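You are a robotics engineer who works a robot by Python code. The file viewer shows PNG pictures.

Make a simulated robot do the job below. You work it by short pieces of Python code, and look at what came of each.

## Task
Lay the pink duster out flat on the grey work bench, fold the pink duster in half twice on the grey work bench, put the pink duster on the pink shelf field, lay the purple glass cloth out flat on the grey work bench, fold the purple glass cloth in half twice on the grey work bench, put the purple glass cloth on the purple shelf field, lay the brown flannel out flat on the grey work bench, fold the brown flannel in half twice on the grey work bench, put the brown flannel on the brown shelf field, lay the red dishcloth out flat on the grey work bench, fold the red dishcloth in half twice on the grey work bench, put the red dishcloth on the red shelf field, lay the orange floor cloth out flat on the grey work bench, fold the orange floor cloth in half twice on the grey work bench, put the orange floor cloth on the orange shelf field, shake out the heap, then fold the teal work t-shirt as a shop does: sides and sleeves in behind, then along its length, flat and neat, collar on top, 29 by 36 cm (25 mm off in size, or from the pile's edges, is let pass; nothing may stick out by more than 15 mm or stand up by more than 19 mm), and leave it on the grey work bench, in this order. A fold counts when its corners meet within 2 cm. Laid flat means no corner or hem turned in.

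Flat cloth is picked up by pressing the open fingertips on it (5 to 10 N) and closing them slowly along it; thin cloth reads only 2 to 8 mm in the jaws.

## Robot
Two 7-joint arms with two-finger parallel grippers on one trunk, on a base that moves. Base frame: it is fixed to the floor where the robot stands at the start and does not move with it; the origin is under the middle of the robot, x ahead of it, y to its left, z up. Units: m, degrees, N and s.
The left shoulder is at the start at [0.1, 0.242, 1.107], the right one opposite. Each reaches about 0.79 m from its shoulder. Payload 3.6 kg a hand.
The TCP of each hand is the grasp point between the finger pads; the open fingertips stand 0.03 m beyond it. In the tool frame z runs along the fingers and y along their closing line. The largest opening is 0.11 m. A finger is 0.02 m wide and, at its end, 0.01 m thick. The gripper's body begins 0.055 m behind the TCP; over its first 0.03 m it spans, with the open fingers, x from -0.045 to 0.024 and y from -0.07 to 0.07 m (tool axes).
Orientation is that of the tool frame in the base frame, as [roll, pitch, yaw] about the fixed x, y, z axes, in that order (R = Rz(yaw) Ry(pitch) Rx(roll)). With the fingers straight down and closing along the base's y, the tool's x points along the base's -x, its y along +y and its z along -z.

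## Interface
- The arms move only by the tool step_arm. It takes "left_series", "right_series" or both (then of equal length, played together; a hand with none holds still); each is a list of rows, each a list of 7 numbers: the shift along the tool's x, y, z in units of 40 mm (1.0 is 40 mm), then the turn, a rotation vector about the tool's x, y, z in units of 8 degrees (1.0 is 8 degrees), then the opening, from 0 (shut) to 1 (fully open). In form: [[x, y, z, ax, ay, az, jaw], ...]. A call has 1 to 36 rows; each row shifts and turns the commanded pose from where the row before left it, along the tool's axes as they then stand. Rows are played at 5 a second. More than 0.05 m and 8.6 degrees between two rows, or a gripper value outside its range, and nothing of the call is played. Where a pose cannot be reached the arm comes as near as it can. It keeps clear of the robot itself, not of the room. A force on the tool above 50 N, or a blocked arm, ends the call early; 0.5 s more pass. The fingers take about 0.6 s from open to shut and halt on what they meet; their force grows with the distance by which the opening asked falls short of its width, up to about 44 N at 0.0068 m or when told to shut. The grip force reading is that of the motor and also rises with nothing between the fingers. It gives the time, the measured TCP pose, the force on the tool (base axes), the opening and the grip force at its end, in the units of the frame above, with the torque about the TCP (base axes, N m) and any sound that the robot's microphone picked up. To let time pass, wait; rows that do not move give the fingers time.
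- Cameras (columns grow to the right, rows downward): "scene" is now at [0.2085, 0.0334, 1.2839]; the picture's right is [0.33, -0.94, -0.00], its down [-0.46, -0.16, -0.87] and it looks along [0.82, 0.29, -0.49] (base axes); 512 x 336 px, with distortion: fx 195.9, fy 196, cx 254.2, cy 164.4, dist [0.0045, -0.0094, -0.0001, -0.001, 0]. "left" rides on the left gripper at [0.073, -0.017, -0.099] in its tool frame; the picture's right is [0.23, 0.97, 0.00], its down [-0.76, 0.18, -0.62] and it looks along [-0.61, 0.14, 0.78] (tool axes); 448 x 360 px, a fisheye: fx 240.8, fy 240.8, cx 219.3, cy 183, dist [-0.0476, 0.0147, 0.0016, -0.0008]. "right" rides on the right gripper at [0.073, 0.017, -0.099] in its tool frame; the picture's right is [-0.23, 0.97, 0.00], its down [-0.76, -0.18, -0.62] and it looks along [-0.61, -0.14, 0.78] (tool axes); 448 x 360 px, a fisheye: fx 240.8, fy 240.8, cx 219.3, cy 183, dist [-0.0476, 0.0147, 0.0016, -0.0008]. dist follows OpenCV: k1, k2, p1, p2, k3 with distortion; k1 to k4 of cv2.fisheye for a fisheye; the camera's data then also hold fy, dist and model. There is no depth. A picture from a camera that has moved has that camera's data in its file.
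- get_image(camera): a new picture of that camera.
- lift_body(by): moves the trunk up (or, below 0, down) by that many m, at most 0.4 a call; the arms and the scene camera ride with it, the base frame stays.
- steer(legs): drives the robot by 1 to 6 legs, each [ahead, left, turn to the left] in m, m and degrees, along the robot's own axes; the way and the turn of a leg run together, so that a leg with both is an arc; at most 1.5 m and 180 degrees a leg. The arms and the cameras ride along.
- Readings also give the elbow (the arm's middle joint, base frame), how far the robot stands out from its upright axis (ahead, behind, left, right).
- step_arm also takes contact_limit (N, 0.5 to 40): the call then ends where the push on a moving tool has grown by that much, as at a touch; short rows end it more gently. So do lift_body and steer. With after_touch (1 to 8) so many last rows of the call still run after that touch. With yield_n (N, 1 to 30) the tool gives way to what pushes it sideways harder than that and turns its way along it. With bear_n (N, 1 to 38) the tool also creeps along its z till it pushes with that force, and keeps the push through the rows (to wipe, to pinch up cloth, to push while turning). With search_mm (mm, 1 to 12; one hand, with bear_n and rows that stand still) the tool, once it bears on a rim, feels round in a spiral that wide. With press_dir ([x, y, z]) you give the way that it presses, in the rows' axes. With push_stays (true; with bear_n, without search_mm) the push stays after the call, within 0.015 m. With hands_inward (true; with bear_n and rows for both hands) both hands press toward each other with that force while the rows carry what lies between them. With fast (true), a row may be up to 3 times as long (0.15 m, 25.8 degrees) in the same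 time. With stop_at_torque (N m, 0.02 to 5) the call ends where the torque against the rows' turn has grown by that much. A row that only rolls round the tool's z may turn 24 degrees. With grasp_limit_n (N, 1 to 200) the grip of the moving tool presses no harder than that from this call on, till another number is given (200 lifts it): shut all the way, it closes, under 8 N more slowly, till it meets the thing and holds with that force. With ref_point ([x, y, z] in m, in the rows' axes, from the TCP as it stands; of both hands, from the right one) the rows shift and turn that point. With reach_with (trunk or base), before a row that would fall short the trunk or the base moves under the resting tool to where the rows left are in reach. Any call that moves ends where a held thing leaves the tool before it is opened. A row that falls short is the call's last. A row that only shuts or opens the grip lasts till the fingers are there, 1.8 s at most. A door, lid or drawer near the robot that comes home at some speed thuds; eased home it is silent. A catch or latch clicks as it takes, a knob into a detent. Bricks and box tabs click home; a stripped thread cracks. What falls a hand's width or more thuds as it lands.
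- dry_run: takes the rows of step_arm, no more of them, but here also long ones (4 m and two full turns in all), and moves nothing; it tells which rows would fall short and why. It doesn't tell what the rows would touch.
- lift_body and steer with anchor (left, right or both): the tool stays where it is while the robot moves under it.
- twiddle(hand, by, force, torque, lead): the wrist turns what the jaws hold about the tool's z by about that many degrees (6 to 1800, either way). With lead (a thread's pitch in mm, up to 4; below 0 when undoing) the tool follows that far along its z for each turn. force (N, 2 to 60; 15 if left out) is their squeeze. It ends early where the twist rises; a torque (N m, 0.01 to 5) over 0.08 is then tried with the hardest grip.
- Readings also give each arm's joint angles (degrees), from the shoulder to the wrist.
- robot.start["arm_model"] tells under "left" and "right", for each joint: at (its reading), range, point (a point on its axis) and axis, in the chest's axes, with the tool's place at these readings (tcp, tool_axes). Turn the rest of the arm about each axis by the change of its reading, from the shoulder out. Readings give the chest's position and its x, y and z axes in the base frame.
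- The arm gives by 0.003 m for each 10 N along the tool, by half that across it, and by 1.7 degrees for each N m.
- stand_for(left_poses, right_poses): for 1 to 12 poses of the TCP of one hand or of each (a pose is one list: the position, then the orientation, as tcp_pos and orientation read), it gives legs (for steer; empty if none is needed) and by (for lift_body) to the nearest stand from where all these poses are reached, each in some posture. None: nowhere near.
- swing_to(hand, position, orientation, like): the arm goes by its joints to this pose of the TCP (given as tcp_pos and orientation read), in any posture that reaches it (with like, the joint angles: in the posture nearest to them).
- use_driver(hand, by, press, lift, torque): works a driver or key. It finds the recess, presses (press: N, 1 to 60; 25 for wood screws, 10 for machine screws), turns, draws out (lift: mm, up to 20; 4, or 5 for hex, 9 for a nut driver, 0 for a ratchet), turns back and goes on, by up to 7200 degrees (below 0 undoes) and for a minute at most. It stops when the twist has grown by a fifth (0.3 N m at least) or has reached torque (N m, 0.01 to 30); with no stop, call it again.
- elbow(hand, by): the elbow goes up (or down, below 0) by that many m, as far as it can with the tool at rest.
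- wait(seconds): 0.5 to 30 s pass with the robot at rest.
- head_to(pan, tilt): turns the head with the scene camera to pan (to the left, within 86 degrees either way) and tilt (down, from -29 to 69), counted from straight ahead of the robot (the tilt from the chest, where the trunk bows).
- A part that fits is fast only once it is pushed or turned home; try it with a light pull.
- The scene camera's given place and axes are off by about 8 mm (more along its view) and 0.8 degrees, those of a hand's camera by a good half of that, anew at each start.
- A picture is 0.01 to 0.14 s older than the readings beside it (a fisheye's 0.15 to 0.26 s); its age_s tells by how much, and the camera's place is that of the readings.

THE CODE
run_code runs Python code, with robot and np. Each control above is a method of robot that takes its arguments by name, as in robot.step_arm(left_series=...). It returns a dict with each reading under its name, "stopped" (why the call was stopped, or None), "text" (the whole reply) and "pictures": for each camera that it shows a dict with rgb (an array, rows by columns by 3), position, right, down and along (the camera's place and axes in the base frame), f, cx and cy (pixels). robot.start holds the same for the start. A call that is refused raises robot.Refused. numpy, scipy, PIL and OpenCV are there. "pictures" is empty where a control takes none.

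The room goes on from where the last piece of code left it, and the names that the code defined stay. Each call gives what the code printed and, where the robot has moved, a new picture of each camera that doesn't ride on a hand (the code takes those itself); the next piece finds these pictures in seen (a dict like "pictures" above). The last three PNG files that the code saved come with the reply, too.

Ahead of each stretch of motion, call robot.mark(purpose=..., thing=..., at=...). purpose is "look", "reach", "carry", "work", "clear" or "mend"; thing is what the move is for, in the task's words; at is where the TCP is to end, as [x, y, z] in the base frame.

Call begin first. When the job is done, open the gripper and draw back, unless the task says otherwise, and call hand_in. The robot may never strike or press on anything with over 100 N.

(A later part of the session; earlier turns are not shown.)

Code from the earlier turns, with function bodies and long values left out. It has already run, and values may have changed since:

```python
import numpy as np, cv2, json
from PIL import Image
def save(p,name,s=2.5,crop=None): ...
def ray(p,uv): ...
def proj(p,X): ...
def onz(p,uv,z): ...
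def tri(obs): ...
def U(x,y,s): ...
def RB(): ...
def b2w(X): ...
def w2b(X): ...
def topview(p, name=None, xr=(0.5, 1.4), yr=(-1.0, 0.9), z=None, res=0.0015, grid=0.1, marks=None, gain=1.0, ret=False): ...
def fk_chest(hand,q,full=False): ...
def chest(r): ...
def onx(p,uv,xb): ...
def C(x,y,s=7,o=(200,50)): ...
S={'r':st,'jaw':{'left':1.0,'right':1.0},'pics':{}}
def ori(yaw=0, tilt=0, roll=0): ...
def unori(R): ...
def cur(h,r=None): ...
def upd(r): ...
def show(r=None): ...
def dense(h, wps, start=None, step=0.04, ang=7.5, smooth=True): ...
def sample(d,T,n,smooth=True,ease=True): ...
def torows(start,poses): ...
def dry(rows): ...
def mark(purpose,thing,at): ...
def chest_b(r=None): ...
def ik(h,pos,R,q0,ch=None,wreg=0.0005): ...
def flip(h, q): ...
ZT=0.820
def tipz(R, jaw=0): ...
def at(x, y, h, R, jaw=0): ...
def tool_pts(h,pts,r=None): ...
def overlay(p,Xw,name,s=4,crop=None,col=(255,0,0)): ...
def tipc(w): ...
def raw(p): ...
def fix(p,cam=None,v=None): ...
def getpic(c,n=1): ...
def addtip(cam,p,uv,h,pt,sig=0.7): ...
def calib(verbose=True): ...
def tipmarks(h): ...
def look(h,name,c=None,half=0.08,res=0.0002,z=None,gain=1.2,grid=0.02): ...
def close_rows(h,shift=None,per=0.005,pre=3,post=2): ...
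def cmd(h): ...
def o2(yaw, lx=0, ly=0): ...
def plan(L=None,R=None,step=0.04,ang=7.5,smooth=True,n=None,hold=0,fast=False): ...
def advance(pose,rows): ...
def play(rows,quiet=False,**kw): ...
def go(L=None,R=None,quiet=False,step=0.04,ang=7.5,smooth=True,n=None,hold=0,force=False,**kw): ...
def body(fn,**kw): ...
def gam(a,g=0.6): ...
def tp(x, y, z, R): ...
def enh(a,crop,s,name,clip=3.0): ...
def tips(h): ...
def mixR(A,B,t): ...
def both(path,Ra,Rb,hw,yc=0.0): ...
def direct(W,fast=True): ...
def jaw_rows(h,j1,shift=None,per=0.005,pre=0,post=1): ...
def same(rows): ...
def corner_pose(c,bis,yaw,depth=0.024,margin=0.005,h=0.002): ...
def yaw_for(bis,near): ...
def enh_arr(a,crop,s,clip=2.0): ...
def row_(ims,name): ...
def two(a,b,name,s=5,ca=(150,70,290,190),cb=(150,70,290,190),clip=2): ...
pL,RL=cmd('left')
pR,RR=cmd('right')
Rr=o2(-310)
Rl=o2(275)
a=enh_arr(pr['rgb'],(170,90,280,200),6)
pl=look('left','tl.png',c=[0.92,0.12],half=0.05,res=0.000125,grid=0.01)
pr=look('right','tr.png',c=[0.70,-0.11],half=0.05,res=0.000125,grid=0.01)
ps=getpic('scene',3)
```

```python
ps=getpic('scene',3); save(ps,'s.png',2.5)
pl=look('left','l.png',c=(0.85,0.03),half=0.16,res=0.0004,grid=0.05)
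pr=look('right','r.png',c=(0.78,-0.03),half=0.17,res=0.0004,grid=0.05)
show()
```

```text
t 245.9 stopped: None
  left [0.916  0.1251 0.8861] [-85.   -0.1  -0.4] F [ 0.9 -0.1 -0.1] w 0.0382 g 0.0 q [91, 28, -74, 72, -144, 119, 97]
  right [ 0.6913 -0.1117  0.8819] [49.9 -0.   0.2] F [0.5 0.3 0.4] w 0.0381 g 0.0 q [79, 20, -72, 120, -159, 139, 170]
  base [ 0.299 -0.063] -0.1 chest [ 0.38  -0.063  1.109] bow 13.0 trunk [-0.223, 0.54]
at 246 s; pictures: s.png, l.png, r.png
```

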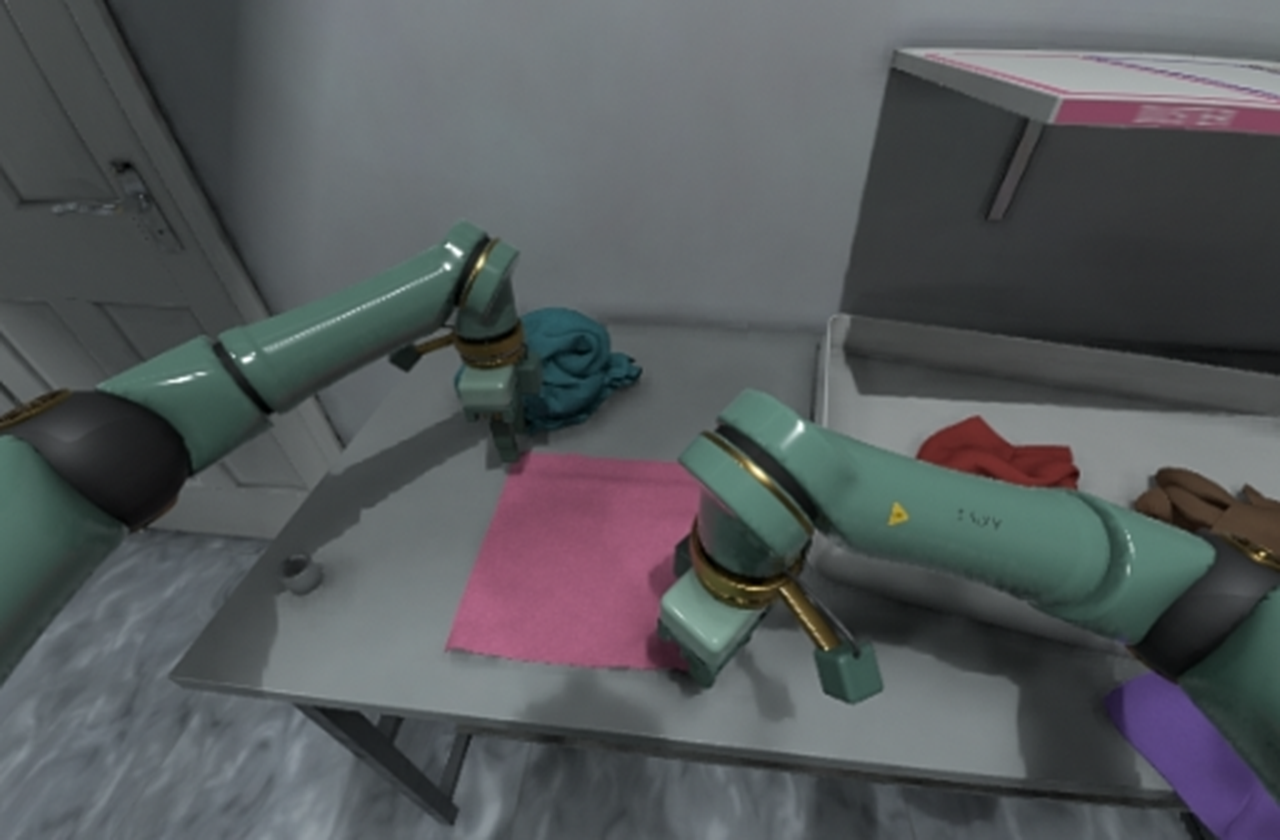

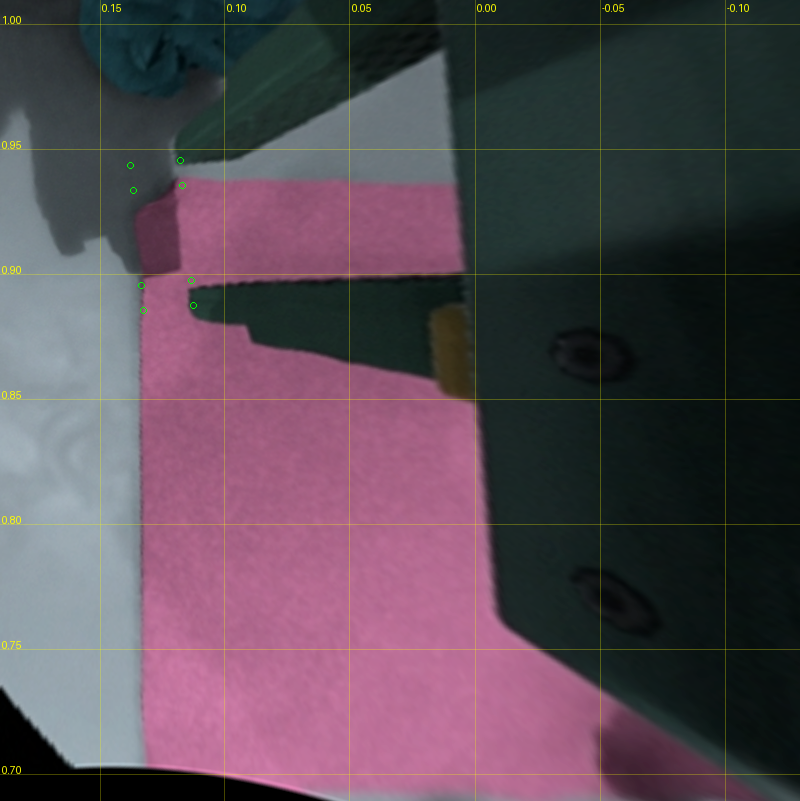

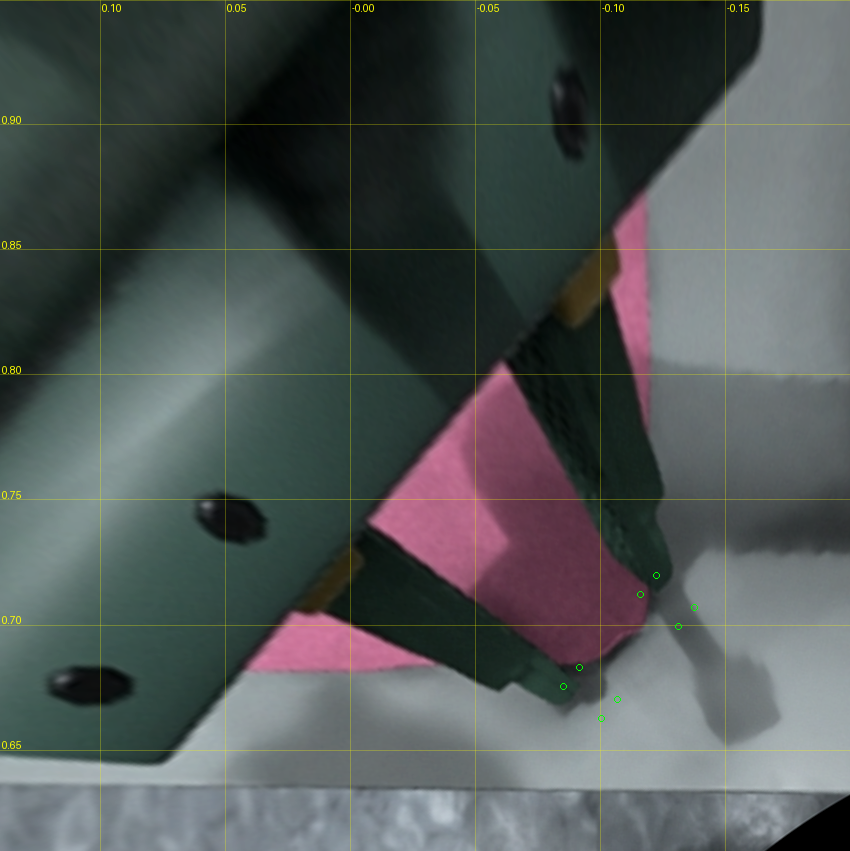

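```python
pl=getpic('left',4); pr=getpic('right',4)
two(pl,pr,'two.png',s=5,ca=(130,60,300,200),cb=(130,60,300,200),clip=2)
save(pl,'l.png',2.2); save(pr,'r.png',2.2)
```

```text
at 246 s; pictures: two.png, l.png, r.png
```

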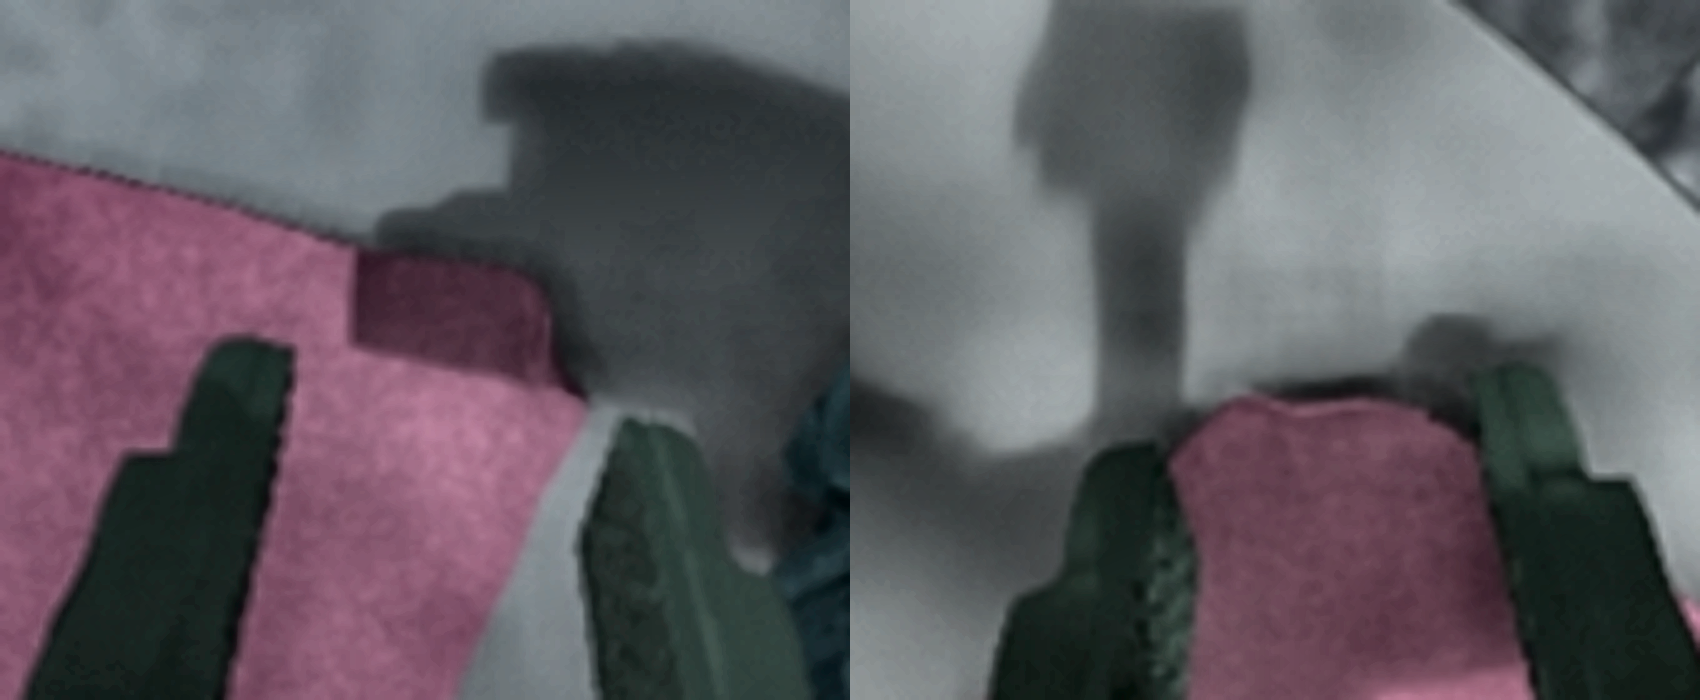

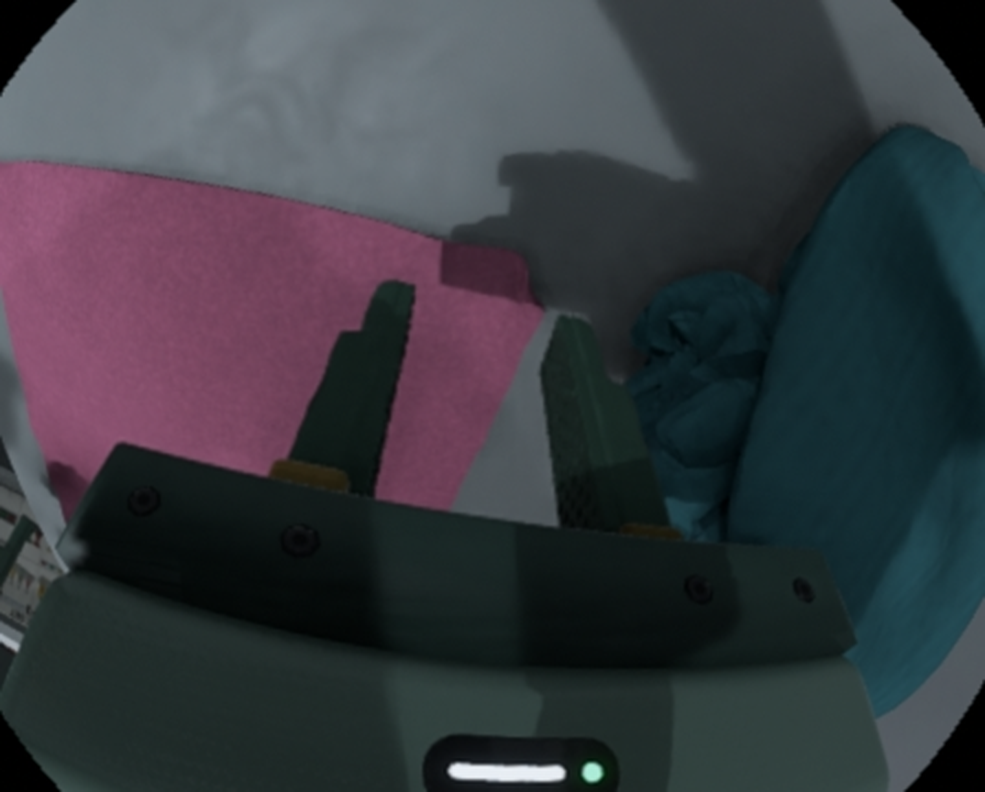

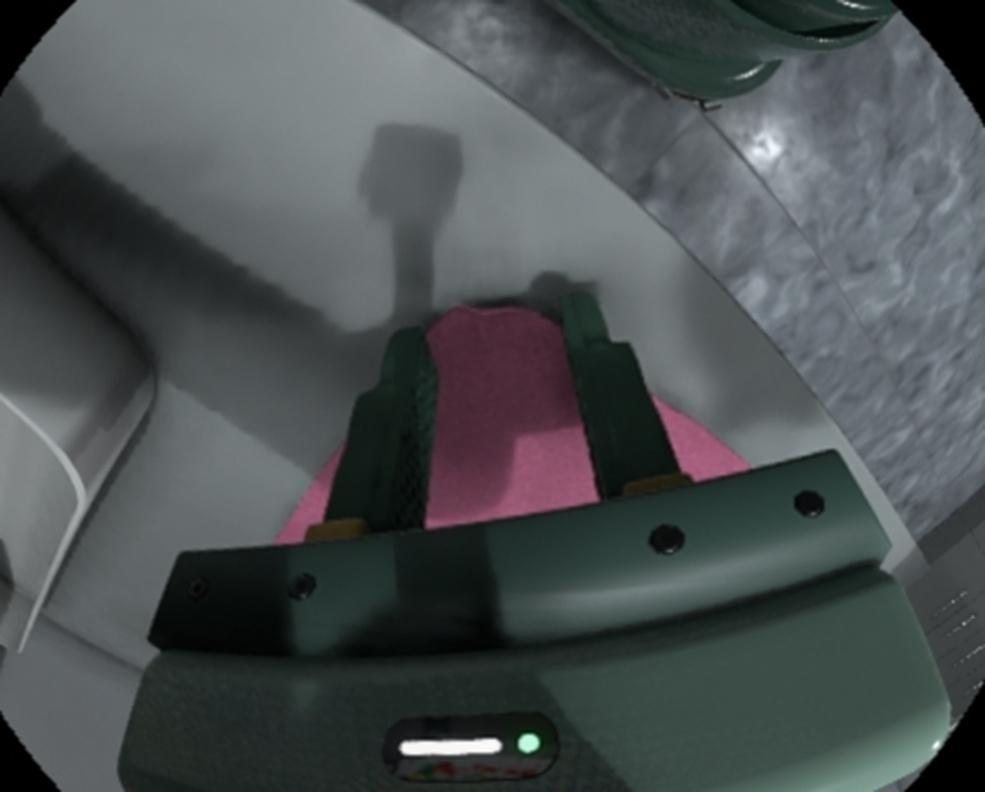

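```python
dl=np.array([1,1])/2**.5; Rl=o2(315); Rr=o2(-230)
dr=-Rr[:2,1]*np.sign(Rr[:2,1]@dl); print(dr)
hl=np.array([0.929,0.126]); hr=np.array([0.692,-0.108]); j=0.2
def P(c,d,s,h,R): q=c+d*s; return (at(q[0],q[1],h,R,j),R,j)
mark('mend','pink duster',at(*hl,0.003,Rl))
go(L=[P(hl,dl,-0.036,0.03,Rl),P(hl,dl,-0.036,0.004,Rl)],R=[P(hr,dr,-0.036,0.03,Rr),P(hr,dr,-0.036,0.004,Rr)],hold=1)
pl=getpic('left',3); pr=getpic('right',3)
two(pl,pr,'two.png',s=5,ca=(130,70,300,210),cb=(130,70,300,210),clip=2)
```

```text
[-0.76604444 -0.64278761]
t 249.4 stopped: None
  left [0.9046 0.1019 0.8516] [-44.7  -0.2  -0.2] F [-0.3  0.3  4. ] w 0.0198 g 0.0 q [85, 25, -72, 74, -148, 117, 141]
  right [ 0.7199 -0.0854  0.8524] [ 1.3e+02 -1.0e-01  2.0e-01] F [1.1 0.7 0.3] w 0.0202 g 0.1 q [88, 18, -86, 109, -142, 115, 103]
  base [ 0.299 -0.063] -0.1 chest [ 0.379 -0.064  1.112] bow 12.9 trunk [-0.223, 0.54]
at 249 s; pictures: scene, two.png
```

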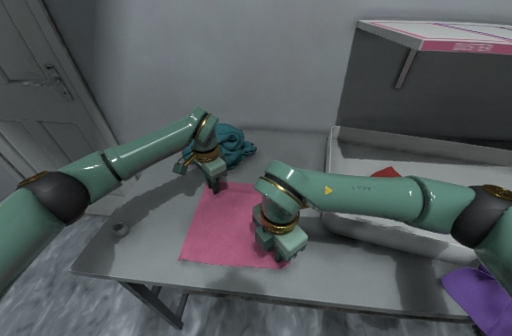

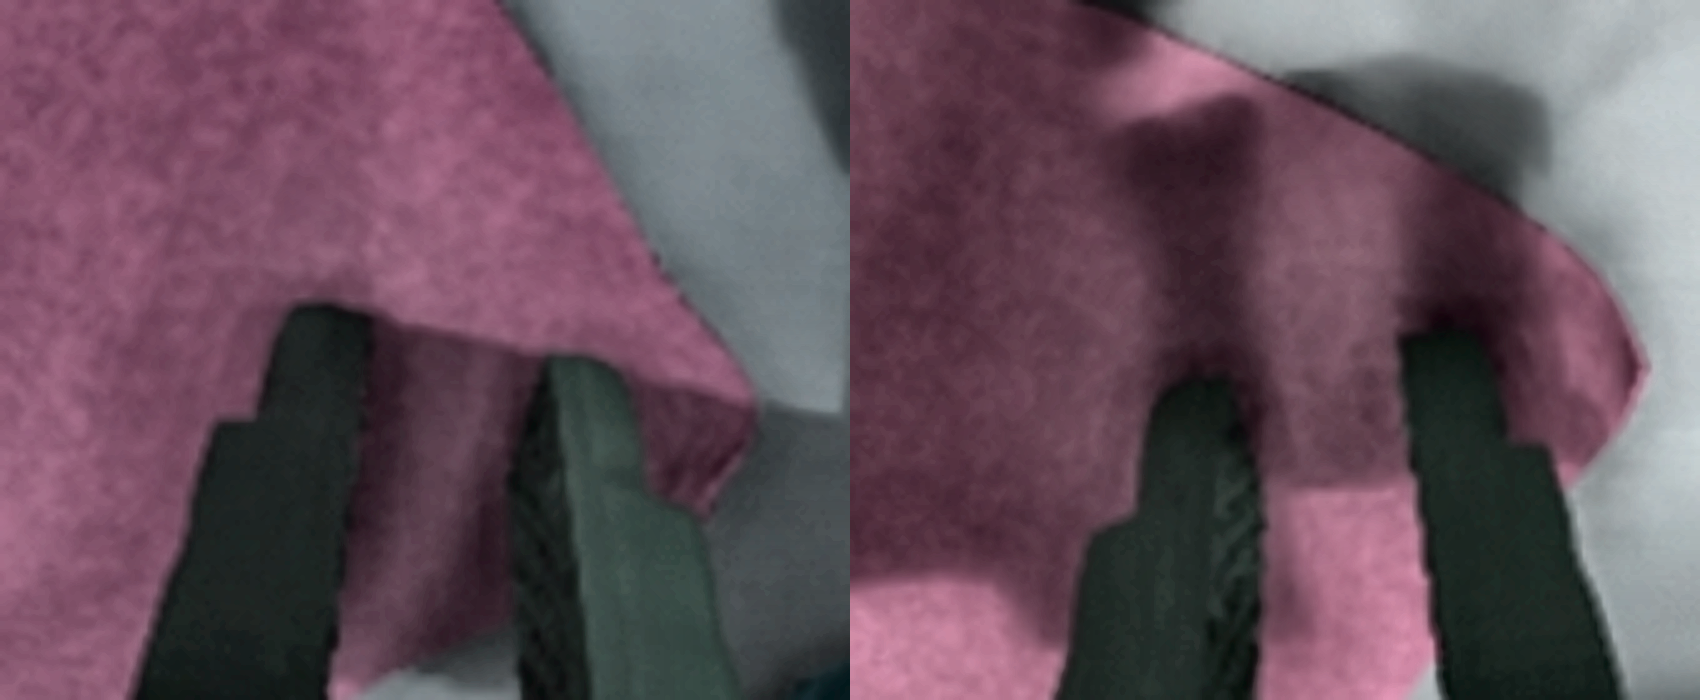

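```python
print(cmd('left')[0],cmd('right')[0])
go(L=[P(hl,dl,-0.033,0.009,Rl),P(hl,dl,-0.012,0.009,Rl),P(hl,dl,-0.001,0.008,Rl)],R=[P(hr,dr,-0.033,0.008,Rr),P(hr,dr,-0.012,0.008,Rr),P(hr,dr,-0.001,0.007,Rr)],step=0.008,hold=1)
pl=getpic('left',3); pr=getpic('right',3)
two(pl,pr,'two.png',s=5,ca=(130,70,300,210),cb=(130,70,300,210),clip=2)
print(cmd('left')[0],cmd('right')[0])
```

```text
[0.90354416 0.10054416 0.854     ] [ 0.7195776  -0.08485965  0.854     ]
t 251.0 stopped: None
  left [0.9285 0.1288 0.8541] [-44.8  -0.4  -0.5] F [ 0.2  0.4 -0.2] w 0.0216 g 0.1 q [87, 25, -72, 65, -146, 116, 134]
  right [ 0.6914 -0.1082  0.8544] [129.9  -0.    0.3] F [-0.4  0.   0.5] w 0.0219 g 0.1 q [88, 22, -86, 118, -142, 116, 106]
  base [ 0.299 -0.063] -0.1 chest [ 0.38  -0.064  1.111] bow 13.0 trunk [-0.223, 0.54]
[0.92829289 0.12529289 0.858     ] [ 0.69276604 -0.10735721  0.857     ]
at 251 s; pictures: scene, two.png
```

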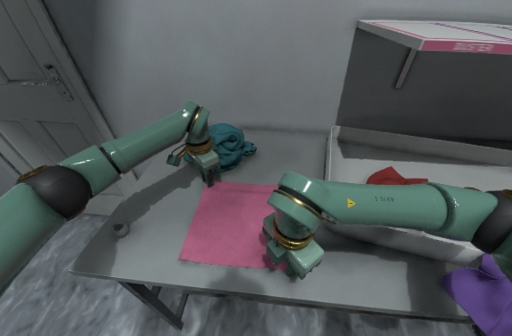

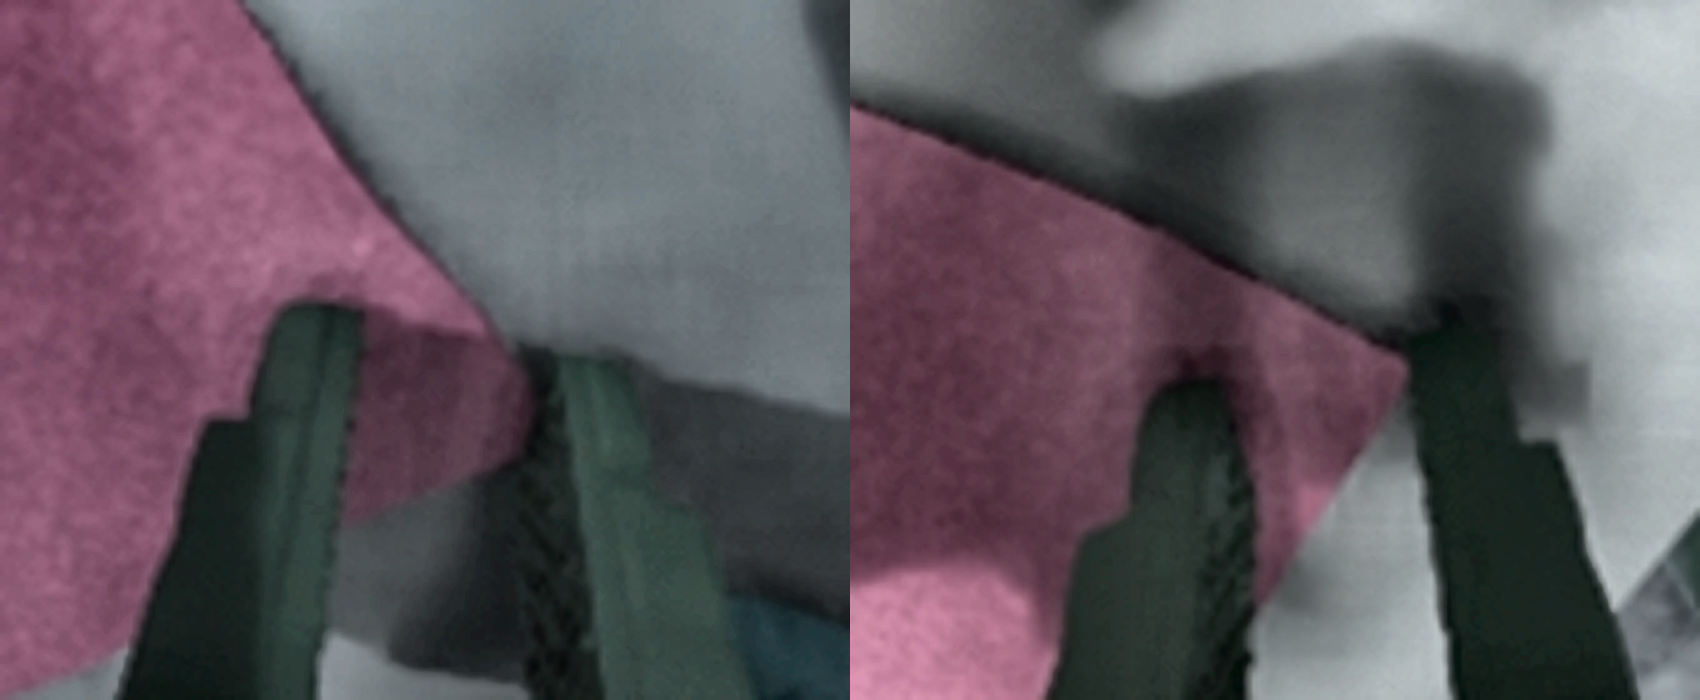

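```python
a=topview(pl,None,xr=(0.89,0.97),yr=(0.09,0.17),res=0.00012,grid=0.01,gain=1.5,z=ZT+0.003,marks=tipmarks('left'))
b=topview(pr,None,xr=(0.65,0.73),yr=(-0.15,-0.07),res=0.00012,grid=0.01,gain=1.5,z=ZT+0.003,marks=tipmarks('right'))
row_([np.array(a),np.array(b)],'two.png')
```

```text
Traceback (most recent call last):
  File "code86", line 4, in <module>
    row_([np.array(a),np.array(b)],'two.png')
    ~~~~^^^^^^^^^^^^^^^^^^^^^^^^^^^^^^^^^^^^^
  File "code75", line 8, in row_
    im=Image.new('RGB',(sum(i.width for i in ims),max(i.height for i in ims))); x=0
                        ~~~^^^^^^^^^^^^^^^^^^^^^^
  File "code75", line 8, in <genexpr>
    im=Image.new('RGB',(sum(i.width for i in ims),max(i.height for i in ims))); x=0
                            ^^^^^^^
AttributeError: 'numpy.ndarray' object has no attribute 'width'
at 251 s; pictures: none, as the robot has not moved
```

```python
row_([a,b],'two.png')
```

```text
at 251 s; pictures: two.png
```

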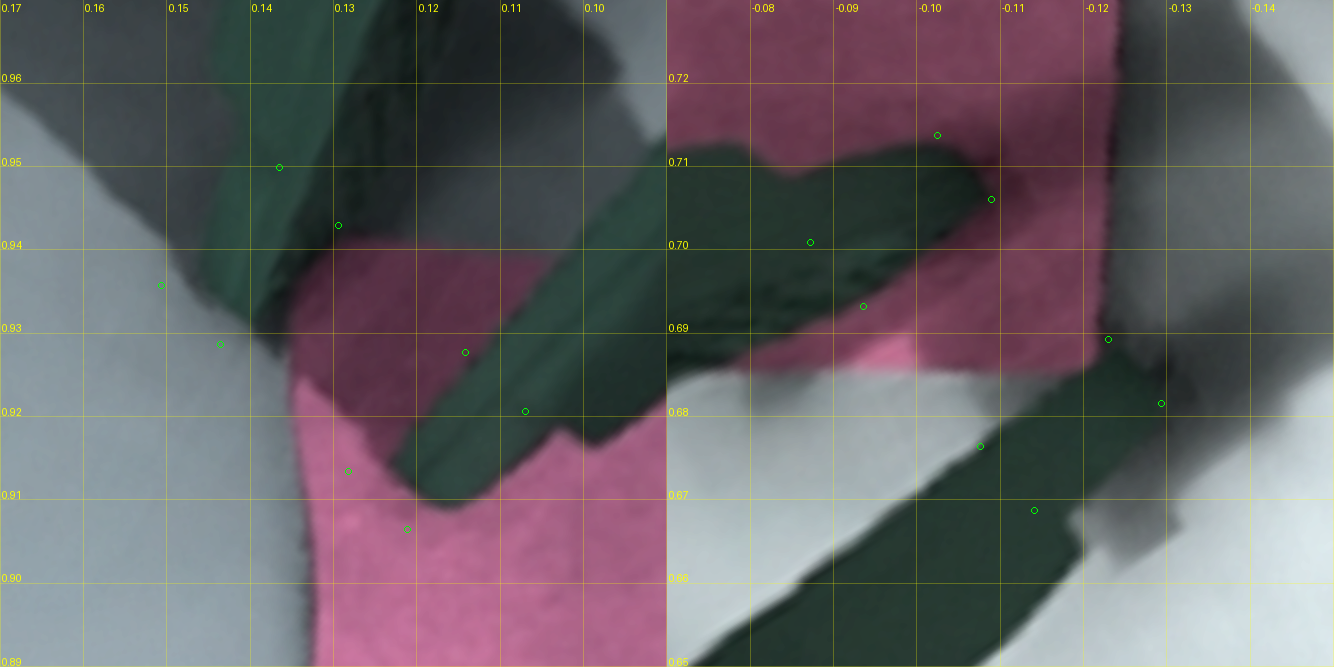

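```python
def rel(h,d,j=None,R=None):
    p,R0_=cmd(h); return (p+np.array(d,float),R0_ if R is None else R,S['jaw'][h] if j is None else j)
go(L=[rel('left',[*(-dl*0.001),0.001]),rel('left',[*(-dl*0.003),-0.002])],R=[rel('right',[*(-dr*0.001),0.004]),rel('right',[*(-dr*0.006),0.003]),rel('right',[*(-dr*0.006),-0.002])],step=0.006,quiet=True)
z=[0,0,0,0,0,0]
rows={h:[z+[0.2]]*3+[z+[0.2-0.0045/0.11]]*3+[z+[0.2]]*2 for h in('left','right')}
play(rows,bear_n=4)
pl=getpic('left',3); pr=getpic('right',3)
two(pl,pr,'two.png',s=5,ca=(130,70,300,210),cb=(130,70,300,210),clip=2)
```

```text
t 254.5 stopped: None
  left [0.9261 0.1241 0.8512] [-44.9  -0.   -0.3] F [-0.3 -0.3  5.3] w 0.0215 g 0.1 q [86, 25, -72, 66, -146, 115, 135]
  right [ 0.6978 -0.1041  0.8515] [129.8  -0.   -0.3] F [0.3 0.  2.9] w 0.0211 g 0.2 q [87, 21, -87, 116, -143, 116, 106]
  base [ 0.299 -0.063] -0.1 chest [ 0.379 -0.064  1.112] bow 12.9 trunk [-0.223, 0.54]
at 255 s; pictures: scene, two.png
```

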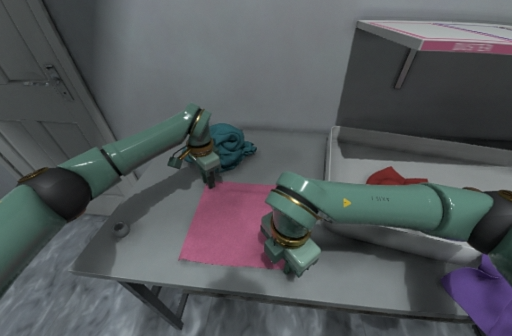

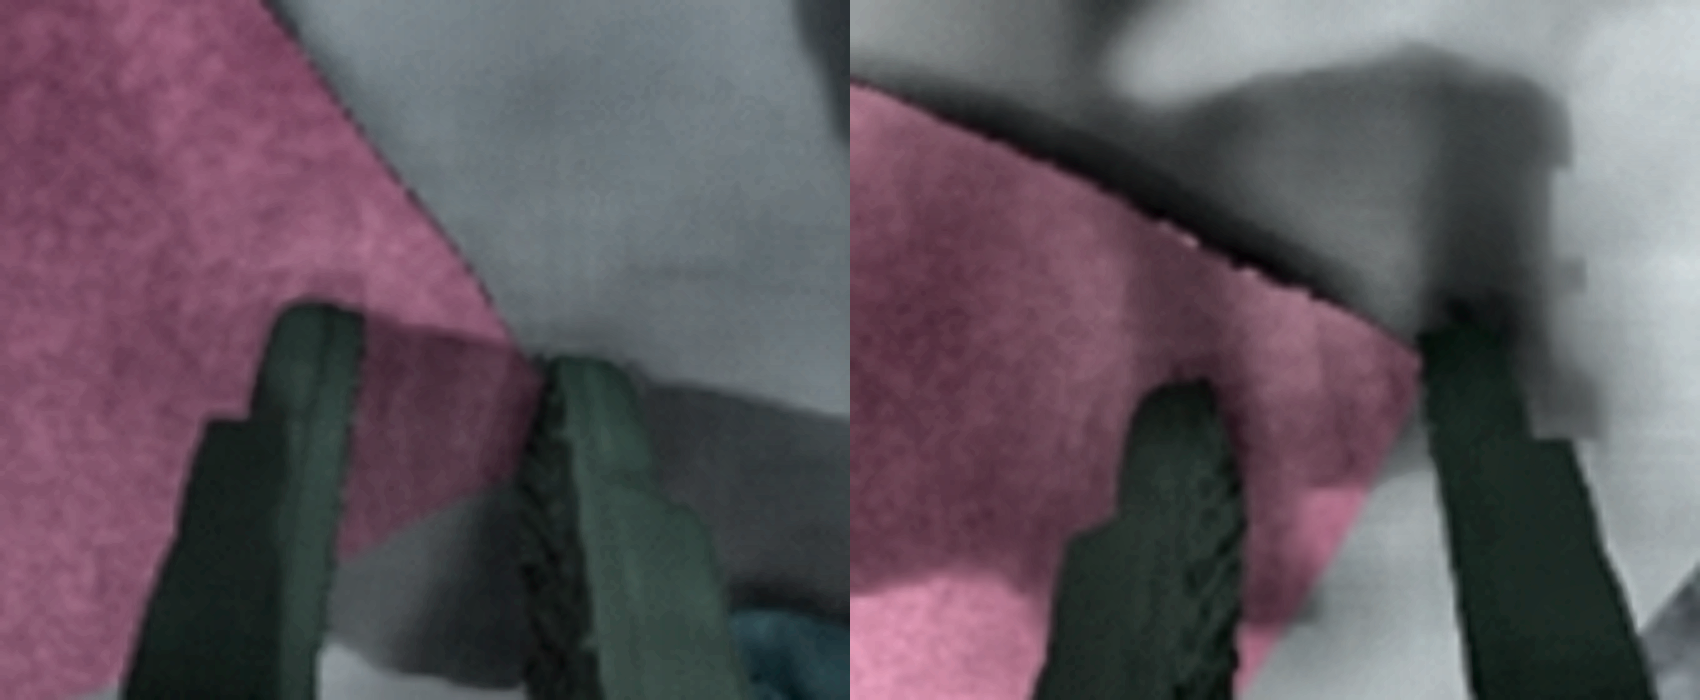

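```python
Rl=o2(270); Rr=o2(-270); j=0.034/0.11
mark('reach','pink duster',at(0.812,0.122,0.002,Rl))
go(L=[rel('left',[0.001,0.001,0.025]),(at(0.86,0.125,0.06,Rl),Rl,j),(at(0.812,0.122,0.06,Rl),Rl,j)],R=[rel('right',[-0.001,-0.001,0.025]),(at(0.76,-0.11,0.06,Rr),Rr,j),(at(0.812,-0.11,0.06,Rr),Rr,j)],hold=3)
ps=getpic('scene',3); pl=getpic('left',3); pr=getpic('right',3)
a=topview(pl,None,xr=(0.64,0.98),yr=(-0.02,0.18),res=0.0004,grid=0.02,gain=1.3,z=ZT+0.002,marks=tipmarks('left'))
b=topview(pr,None,xr=(0.64,0.98),yr=(-0.18,0.02),res=0.0004,grid=0.02,gain=1.3,z=ZT+0.002,marks=tipmarks('right'))
row_([a,b],'two.png'); save(ps,'s.png',5,(150,140,350,300))
```

```text
t 257.2 stopped: None
  left [0.8108 0.1231 0.9082] [-90.3  -0.1   0.1] F [-0.9  0.1 -0.1] w 0.0332 g 0.0 q [94, 41, -79, 104, -136, 118, 112]
  right [ 0.8109 -0.1081  0.9084] [90.1 -0.6  0.4] F [ 0.5 -0.2 -0.3] w 0.0339 g 0.0 q [93, 18, -79, 92, -142, 123, 120]
  base [ 0.299 -0.063] -0.1 chest [ 0.38  -0.064  1.111] bow 13.0 trunk [-0.223, 0.54]
at 257 s; pictures: scene, two.png, s.png
```

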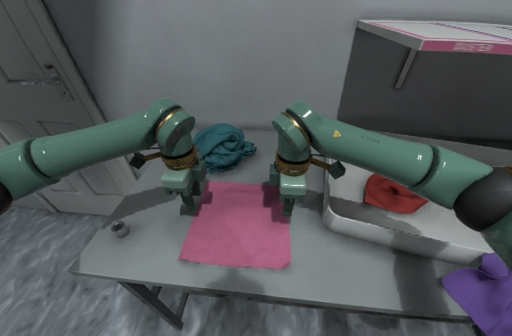

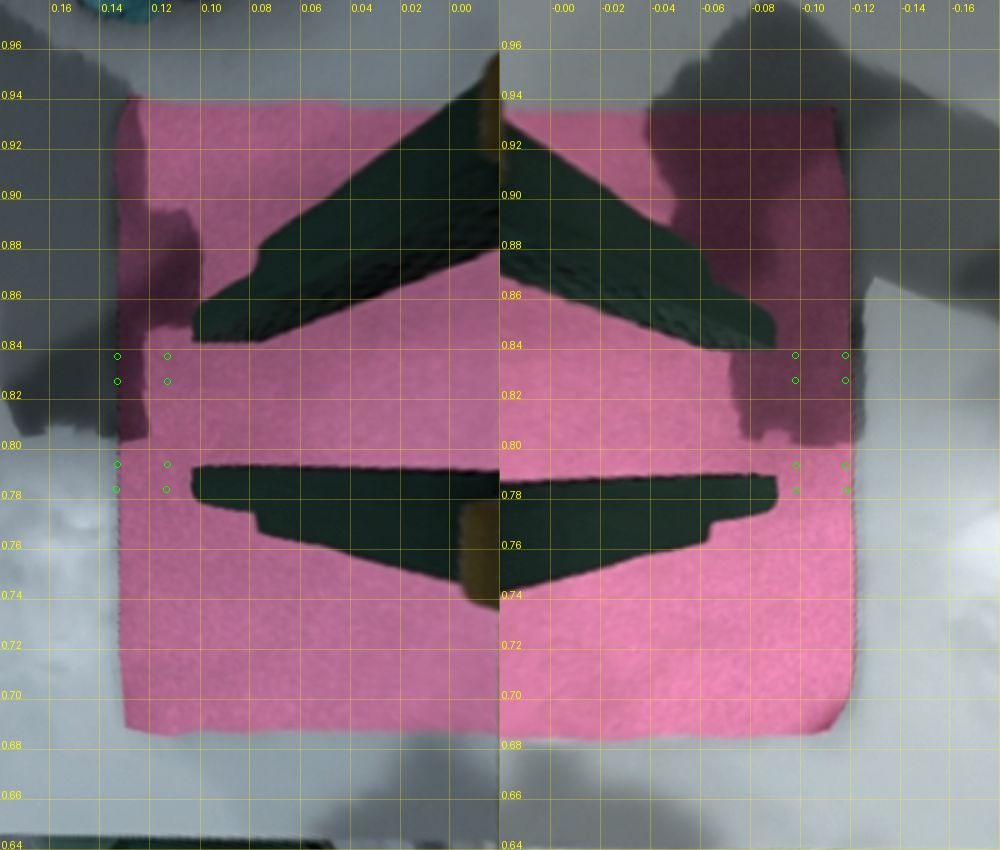

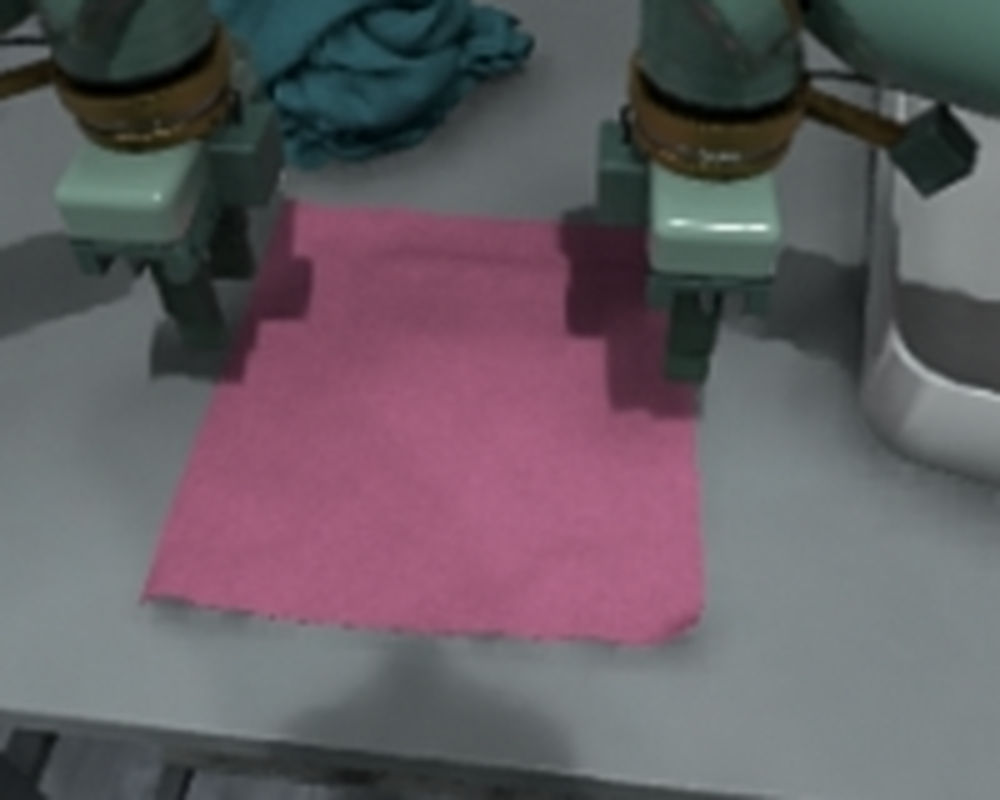

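```python
cs={'A':(0.684,-0.121),'B':(0.936,-0.117),'C':(0.688,0.131),'D':(0.94,0.134)}
ims=[];org={}
for nm,p in(('L',pl),('R',pr),('S',ps)):
    r_=[]
    for k,c in cs.items():
        uv=proj(p,b2w([c[0],c[1],ZT+0.002]))[0]
        o=(int(uv[0])-16,int(uv[1])-16); org[nm,k]=o
        try: r_.append(enh_arr(p['rgb'],(o[0],o[1],o[0]+32,o[1]+32),10,1.5))
        except Exception as e: r_.append(Image.new('RGB',(320,320)))
    ims.append(r_)
im=Image.new('RGB',(1280,960))
for i,r_ in enumerate(ims):
    for k,x in enumerate(r_): im.paste(x,(k*320,i*320))
im.save('c.png'); print(org)
```

```text
{('L', 'A'): (84, 238), ('L', 'B'): (246, 262), ('L', 'C'): (63, 68), ('L', 'D'): (338, 122), ('R', 'A'): (342, 72), ('R', 'B'): (79, 130), ('R', 'C'): (318, 239), ('R', 'D'): (160, 264), ('S', 'A'): (275, 254), ('S', 'B'): (269, 169), ('S', 'C'): (162, 243), ('S', 'D'): (191, 164)}
at 257 s; pictures: c.png
```

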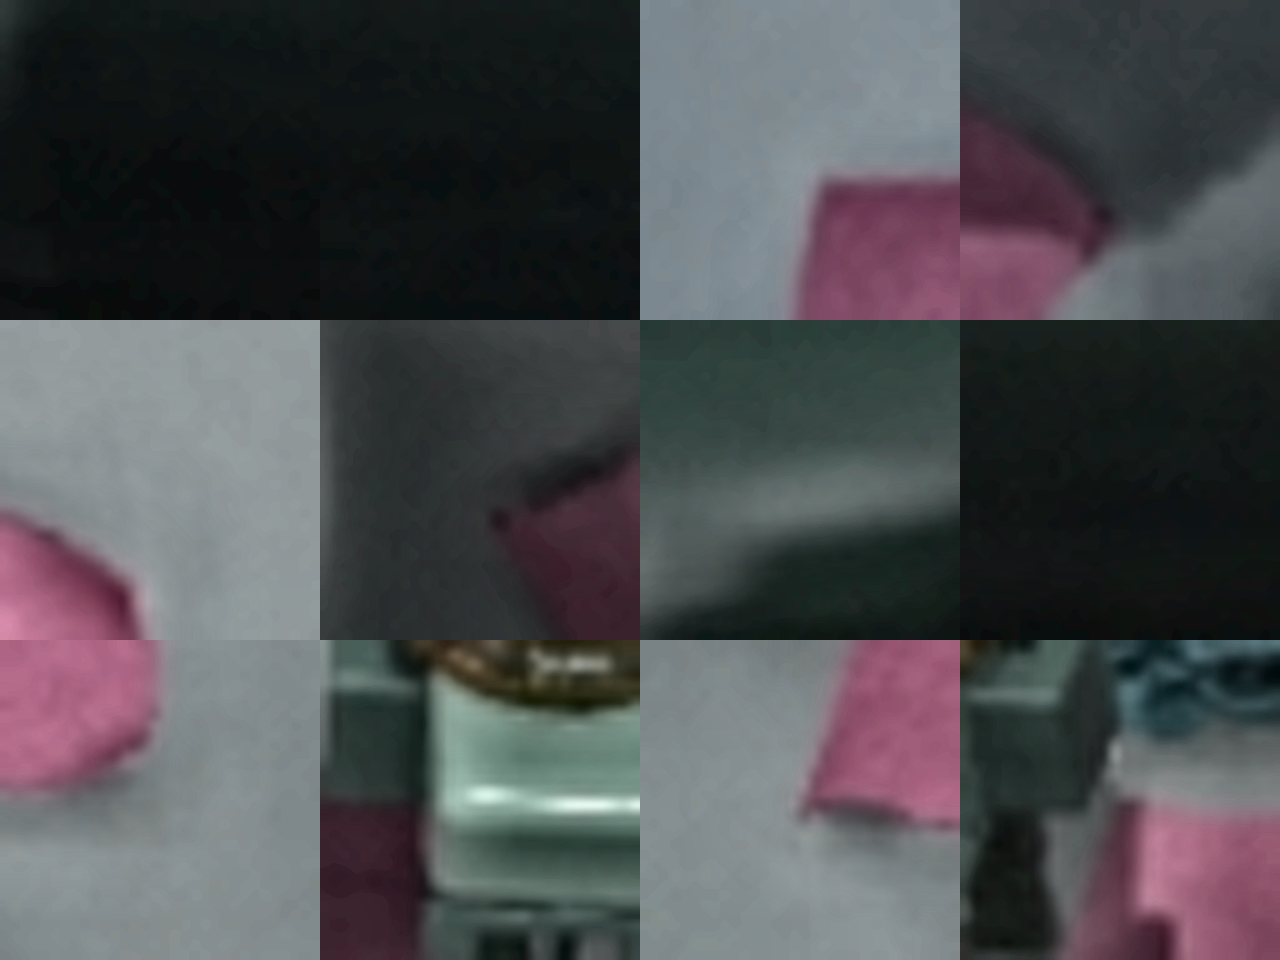

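```python
def px(nm,k,x,y): o=org[nm,k]; return (o[0]+(x%320+0.5)/10-0.5,o[1]+(y%320+0.5)/10-0.5)
for k,obs in {'A':[(pr,px('R','A',133,583)),(ps,px('S','A',150,748))],'C':[(pl,px('L','C',820,176)),(ps,px('S','C',800,812))],'D':[(pl,px('L','D',1116,220)),(ps,px('S','D',1120,800))]}.items():
    X,e=tri(obs); print(k,w2b(X).round(4),np.round(e,2))
```

```text
A [ 0.6931 -0.1156  0.8312] [0.27 0.12]
C [0.6877 0.1318 0.8216] [1.98 0.95]
D [0.9329 0.1328 0.8324] [0.37 0.11]
at 257 s; pictures: none, as the robot has not moved
```

```python
def resync():
    S['cmd']={}
j=0.034/0.11
gl=(0.8135,0.1205); gr=(0.811,-0.111)
mark('reach','pink duster',at(*gl,0.001,Rl))
go(L=[(at(*gl,0.004,Rl),Rl,j)],R=[(at(*gr,0.004,Rr),Rr,j)],step=0.025,quiet=True)
print(cur('left')[0],cur('right')[0])
mark('work','pink duster',at(*gl,0.001,Rl))
play(same({h:close_rows(h,pre=3,post=2) for h in('left','right')}),bear_n=6)
pl=getpic('left',3); pr=getpic('right',3)
two(pl,pr,'two.png',s=4,ca=(110,60,330,220),cb=(110,60,330,220),clip=2)
```

```text
[0.81315576 0.12104128 0.8524    ] [ 0.8107541  -0.10920772  0.852     ]
t 262.6 stopped: None
  left [0.8125 0.121  0.8522] [-90.3  -0.2   0.1] F [-0.5  0.5  7.3] w 0.0015 g 44.0 q [87, 40, -80, 102, -139, 112, 114]
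  right [ 0.8105 -0.1092  0.8522] [90.  -0.2  0.1] F [-0.3 -0.8  4.7] w 0.0002 g 29.0 q [87, 18, -80, 91, -145, 117, 122]
  base [ 0.299 -0.063] -0.1 chest [ 0.379 -0.064  1.112] bow 12.9 trunk [-0.223, 0.54]
at 263 s; pictures: scene, two.png
```

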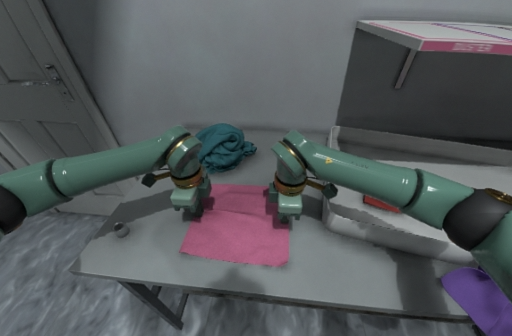

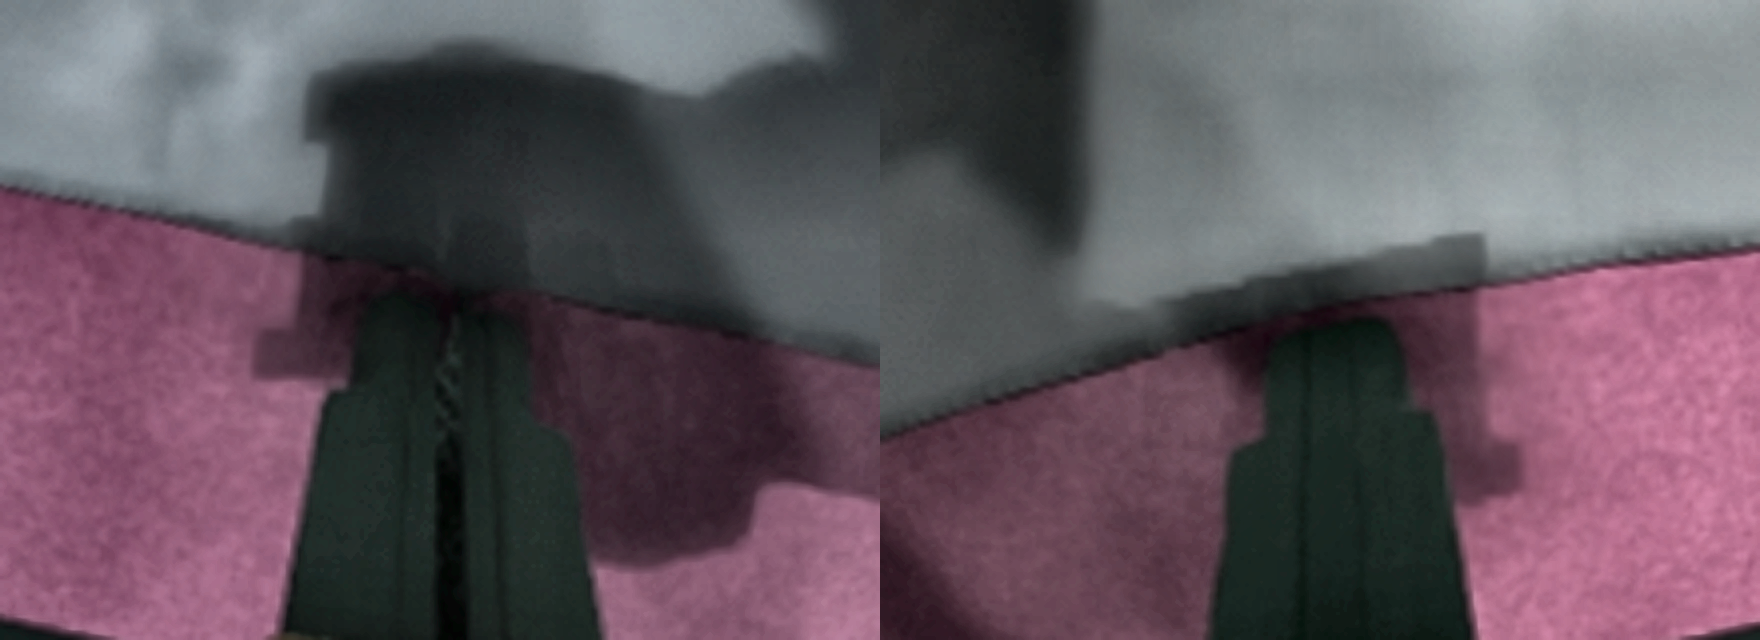

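```python
ps=getpic('scene',4)
enh(ps['rgb'],(165,160,325,280),7,'s.png',2.5)
a=topview(pl,None,xr=(0.64,0.98),yr=(-0.02,0.18),res=0.0004,grid=0.02,gain=1.5,z=ZT+0.002,marks=tipmarks('left'))
b=topview(pr,None,xr=(0.64,0.98),yr=(-0.18,0.02),res=0.0004,grid=0.02,gain=1.5,z=ZT+0.002,marks=tipmarks('right'))
row_([a,b],'two.png')
```

```text
at 263 s; pictures: s.png, two.png
```

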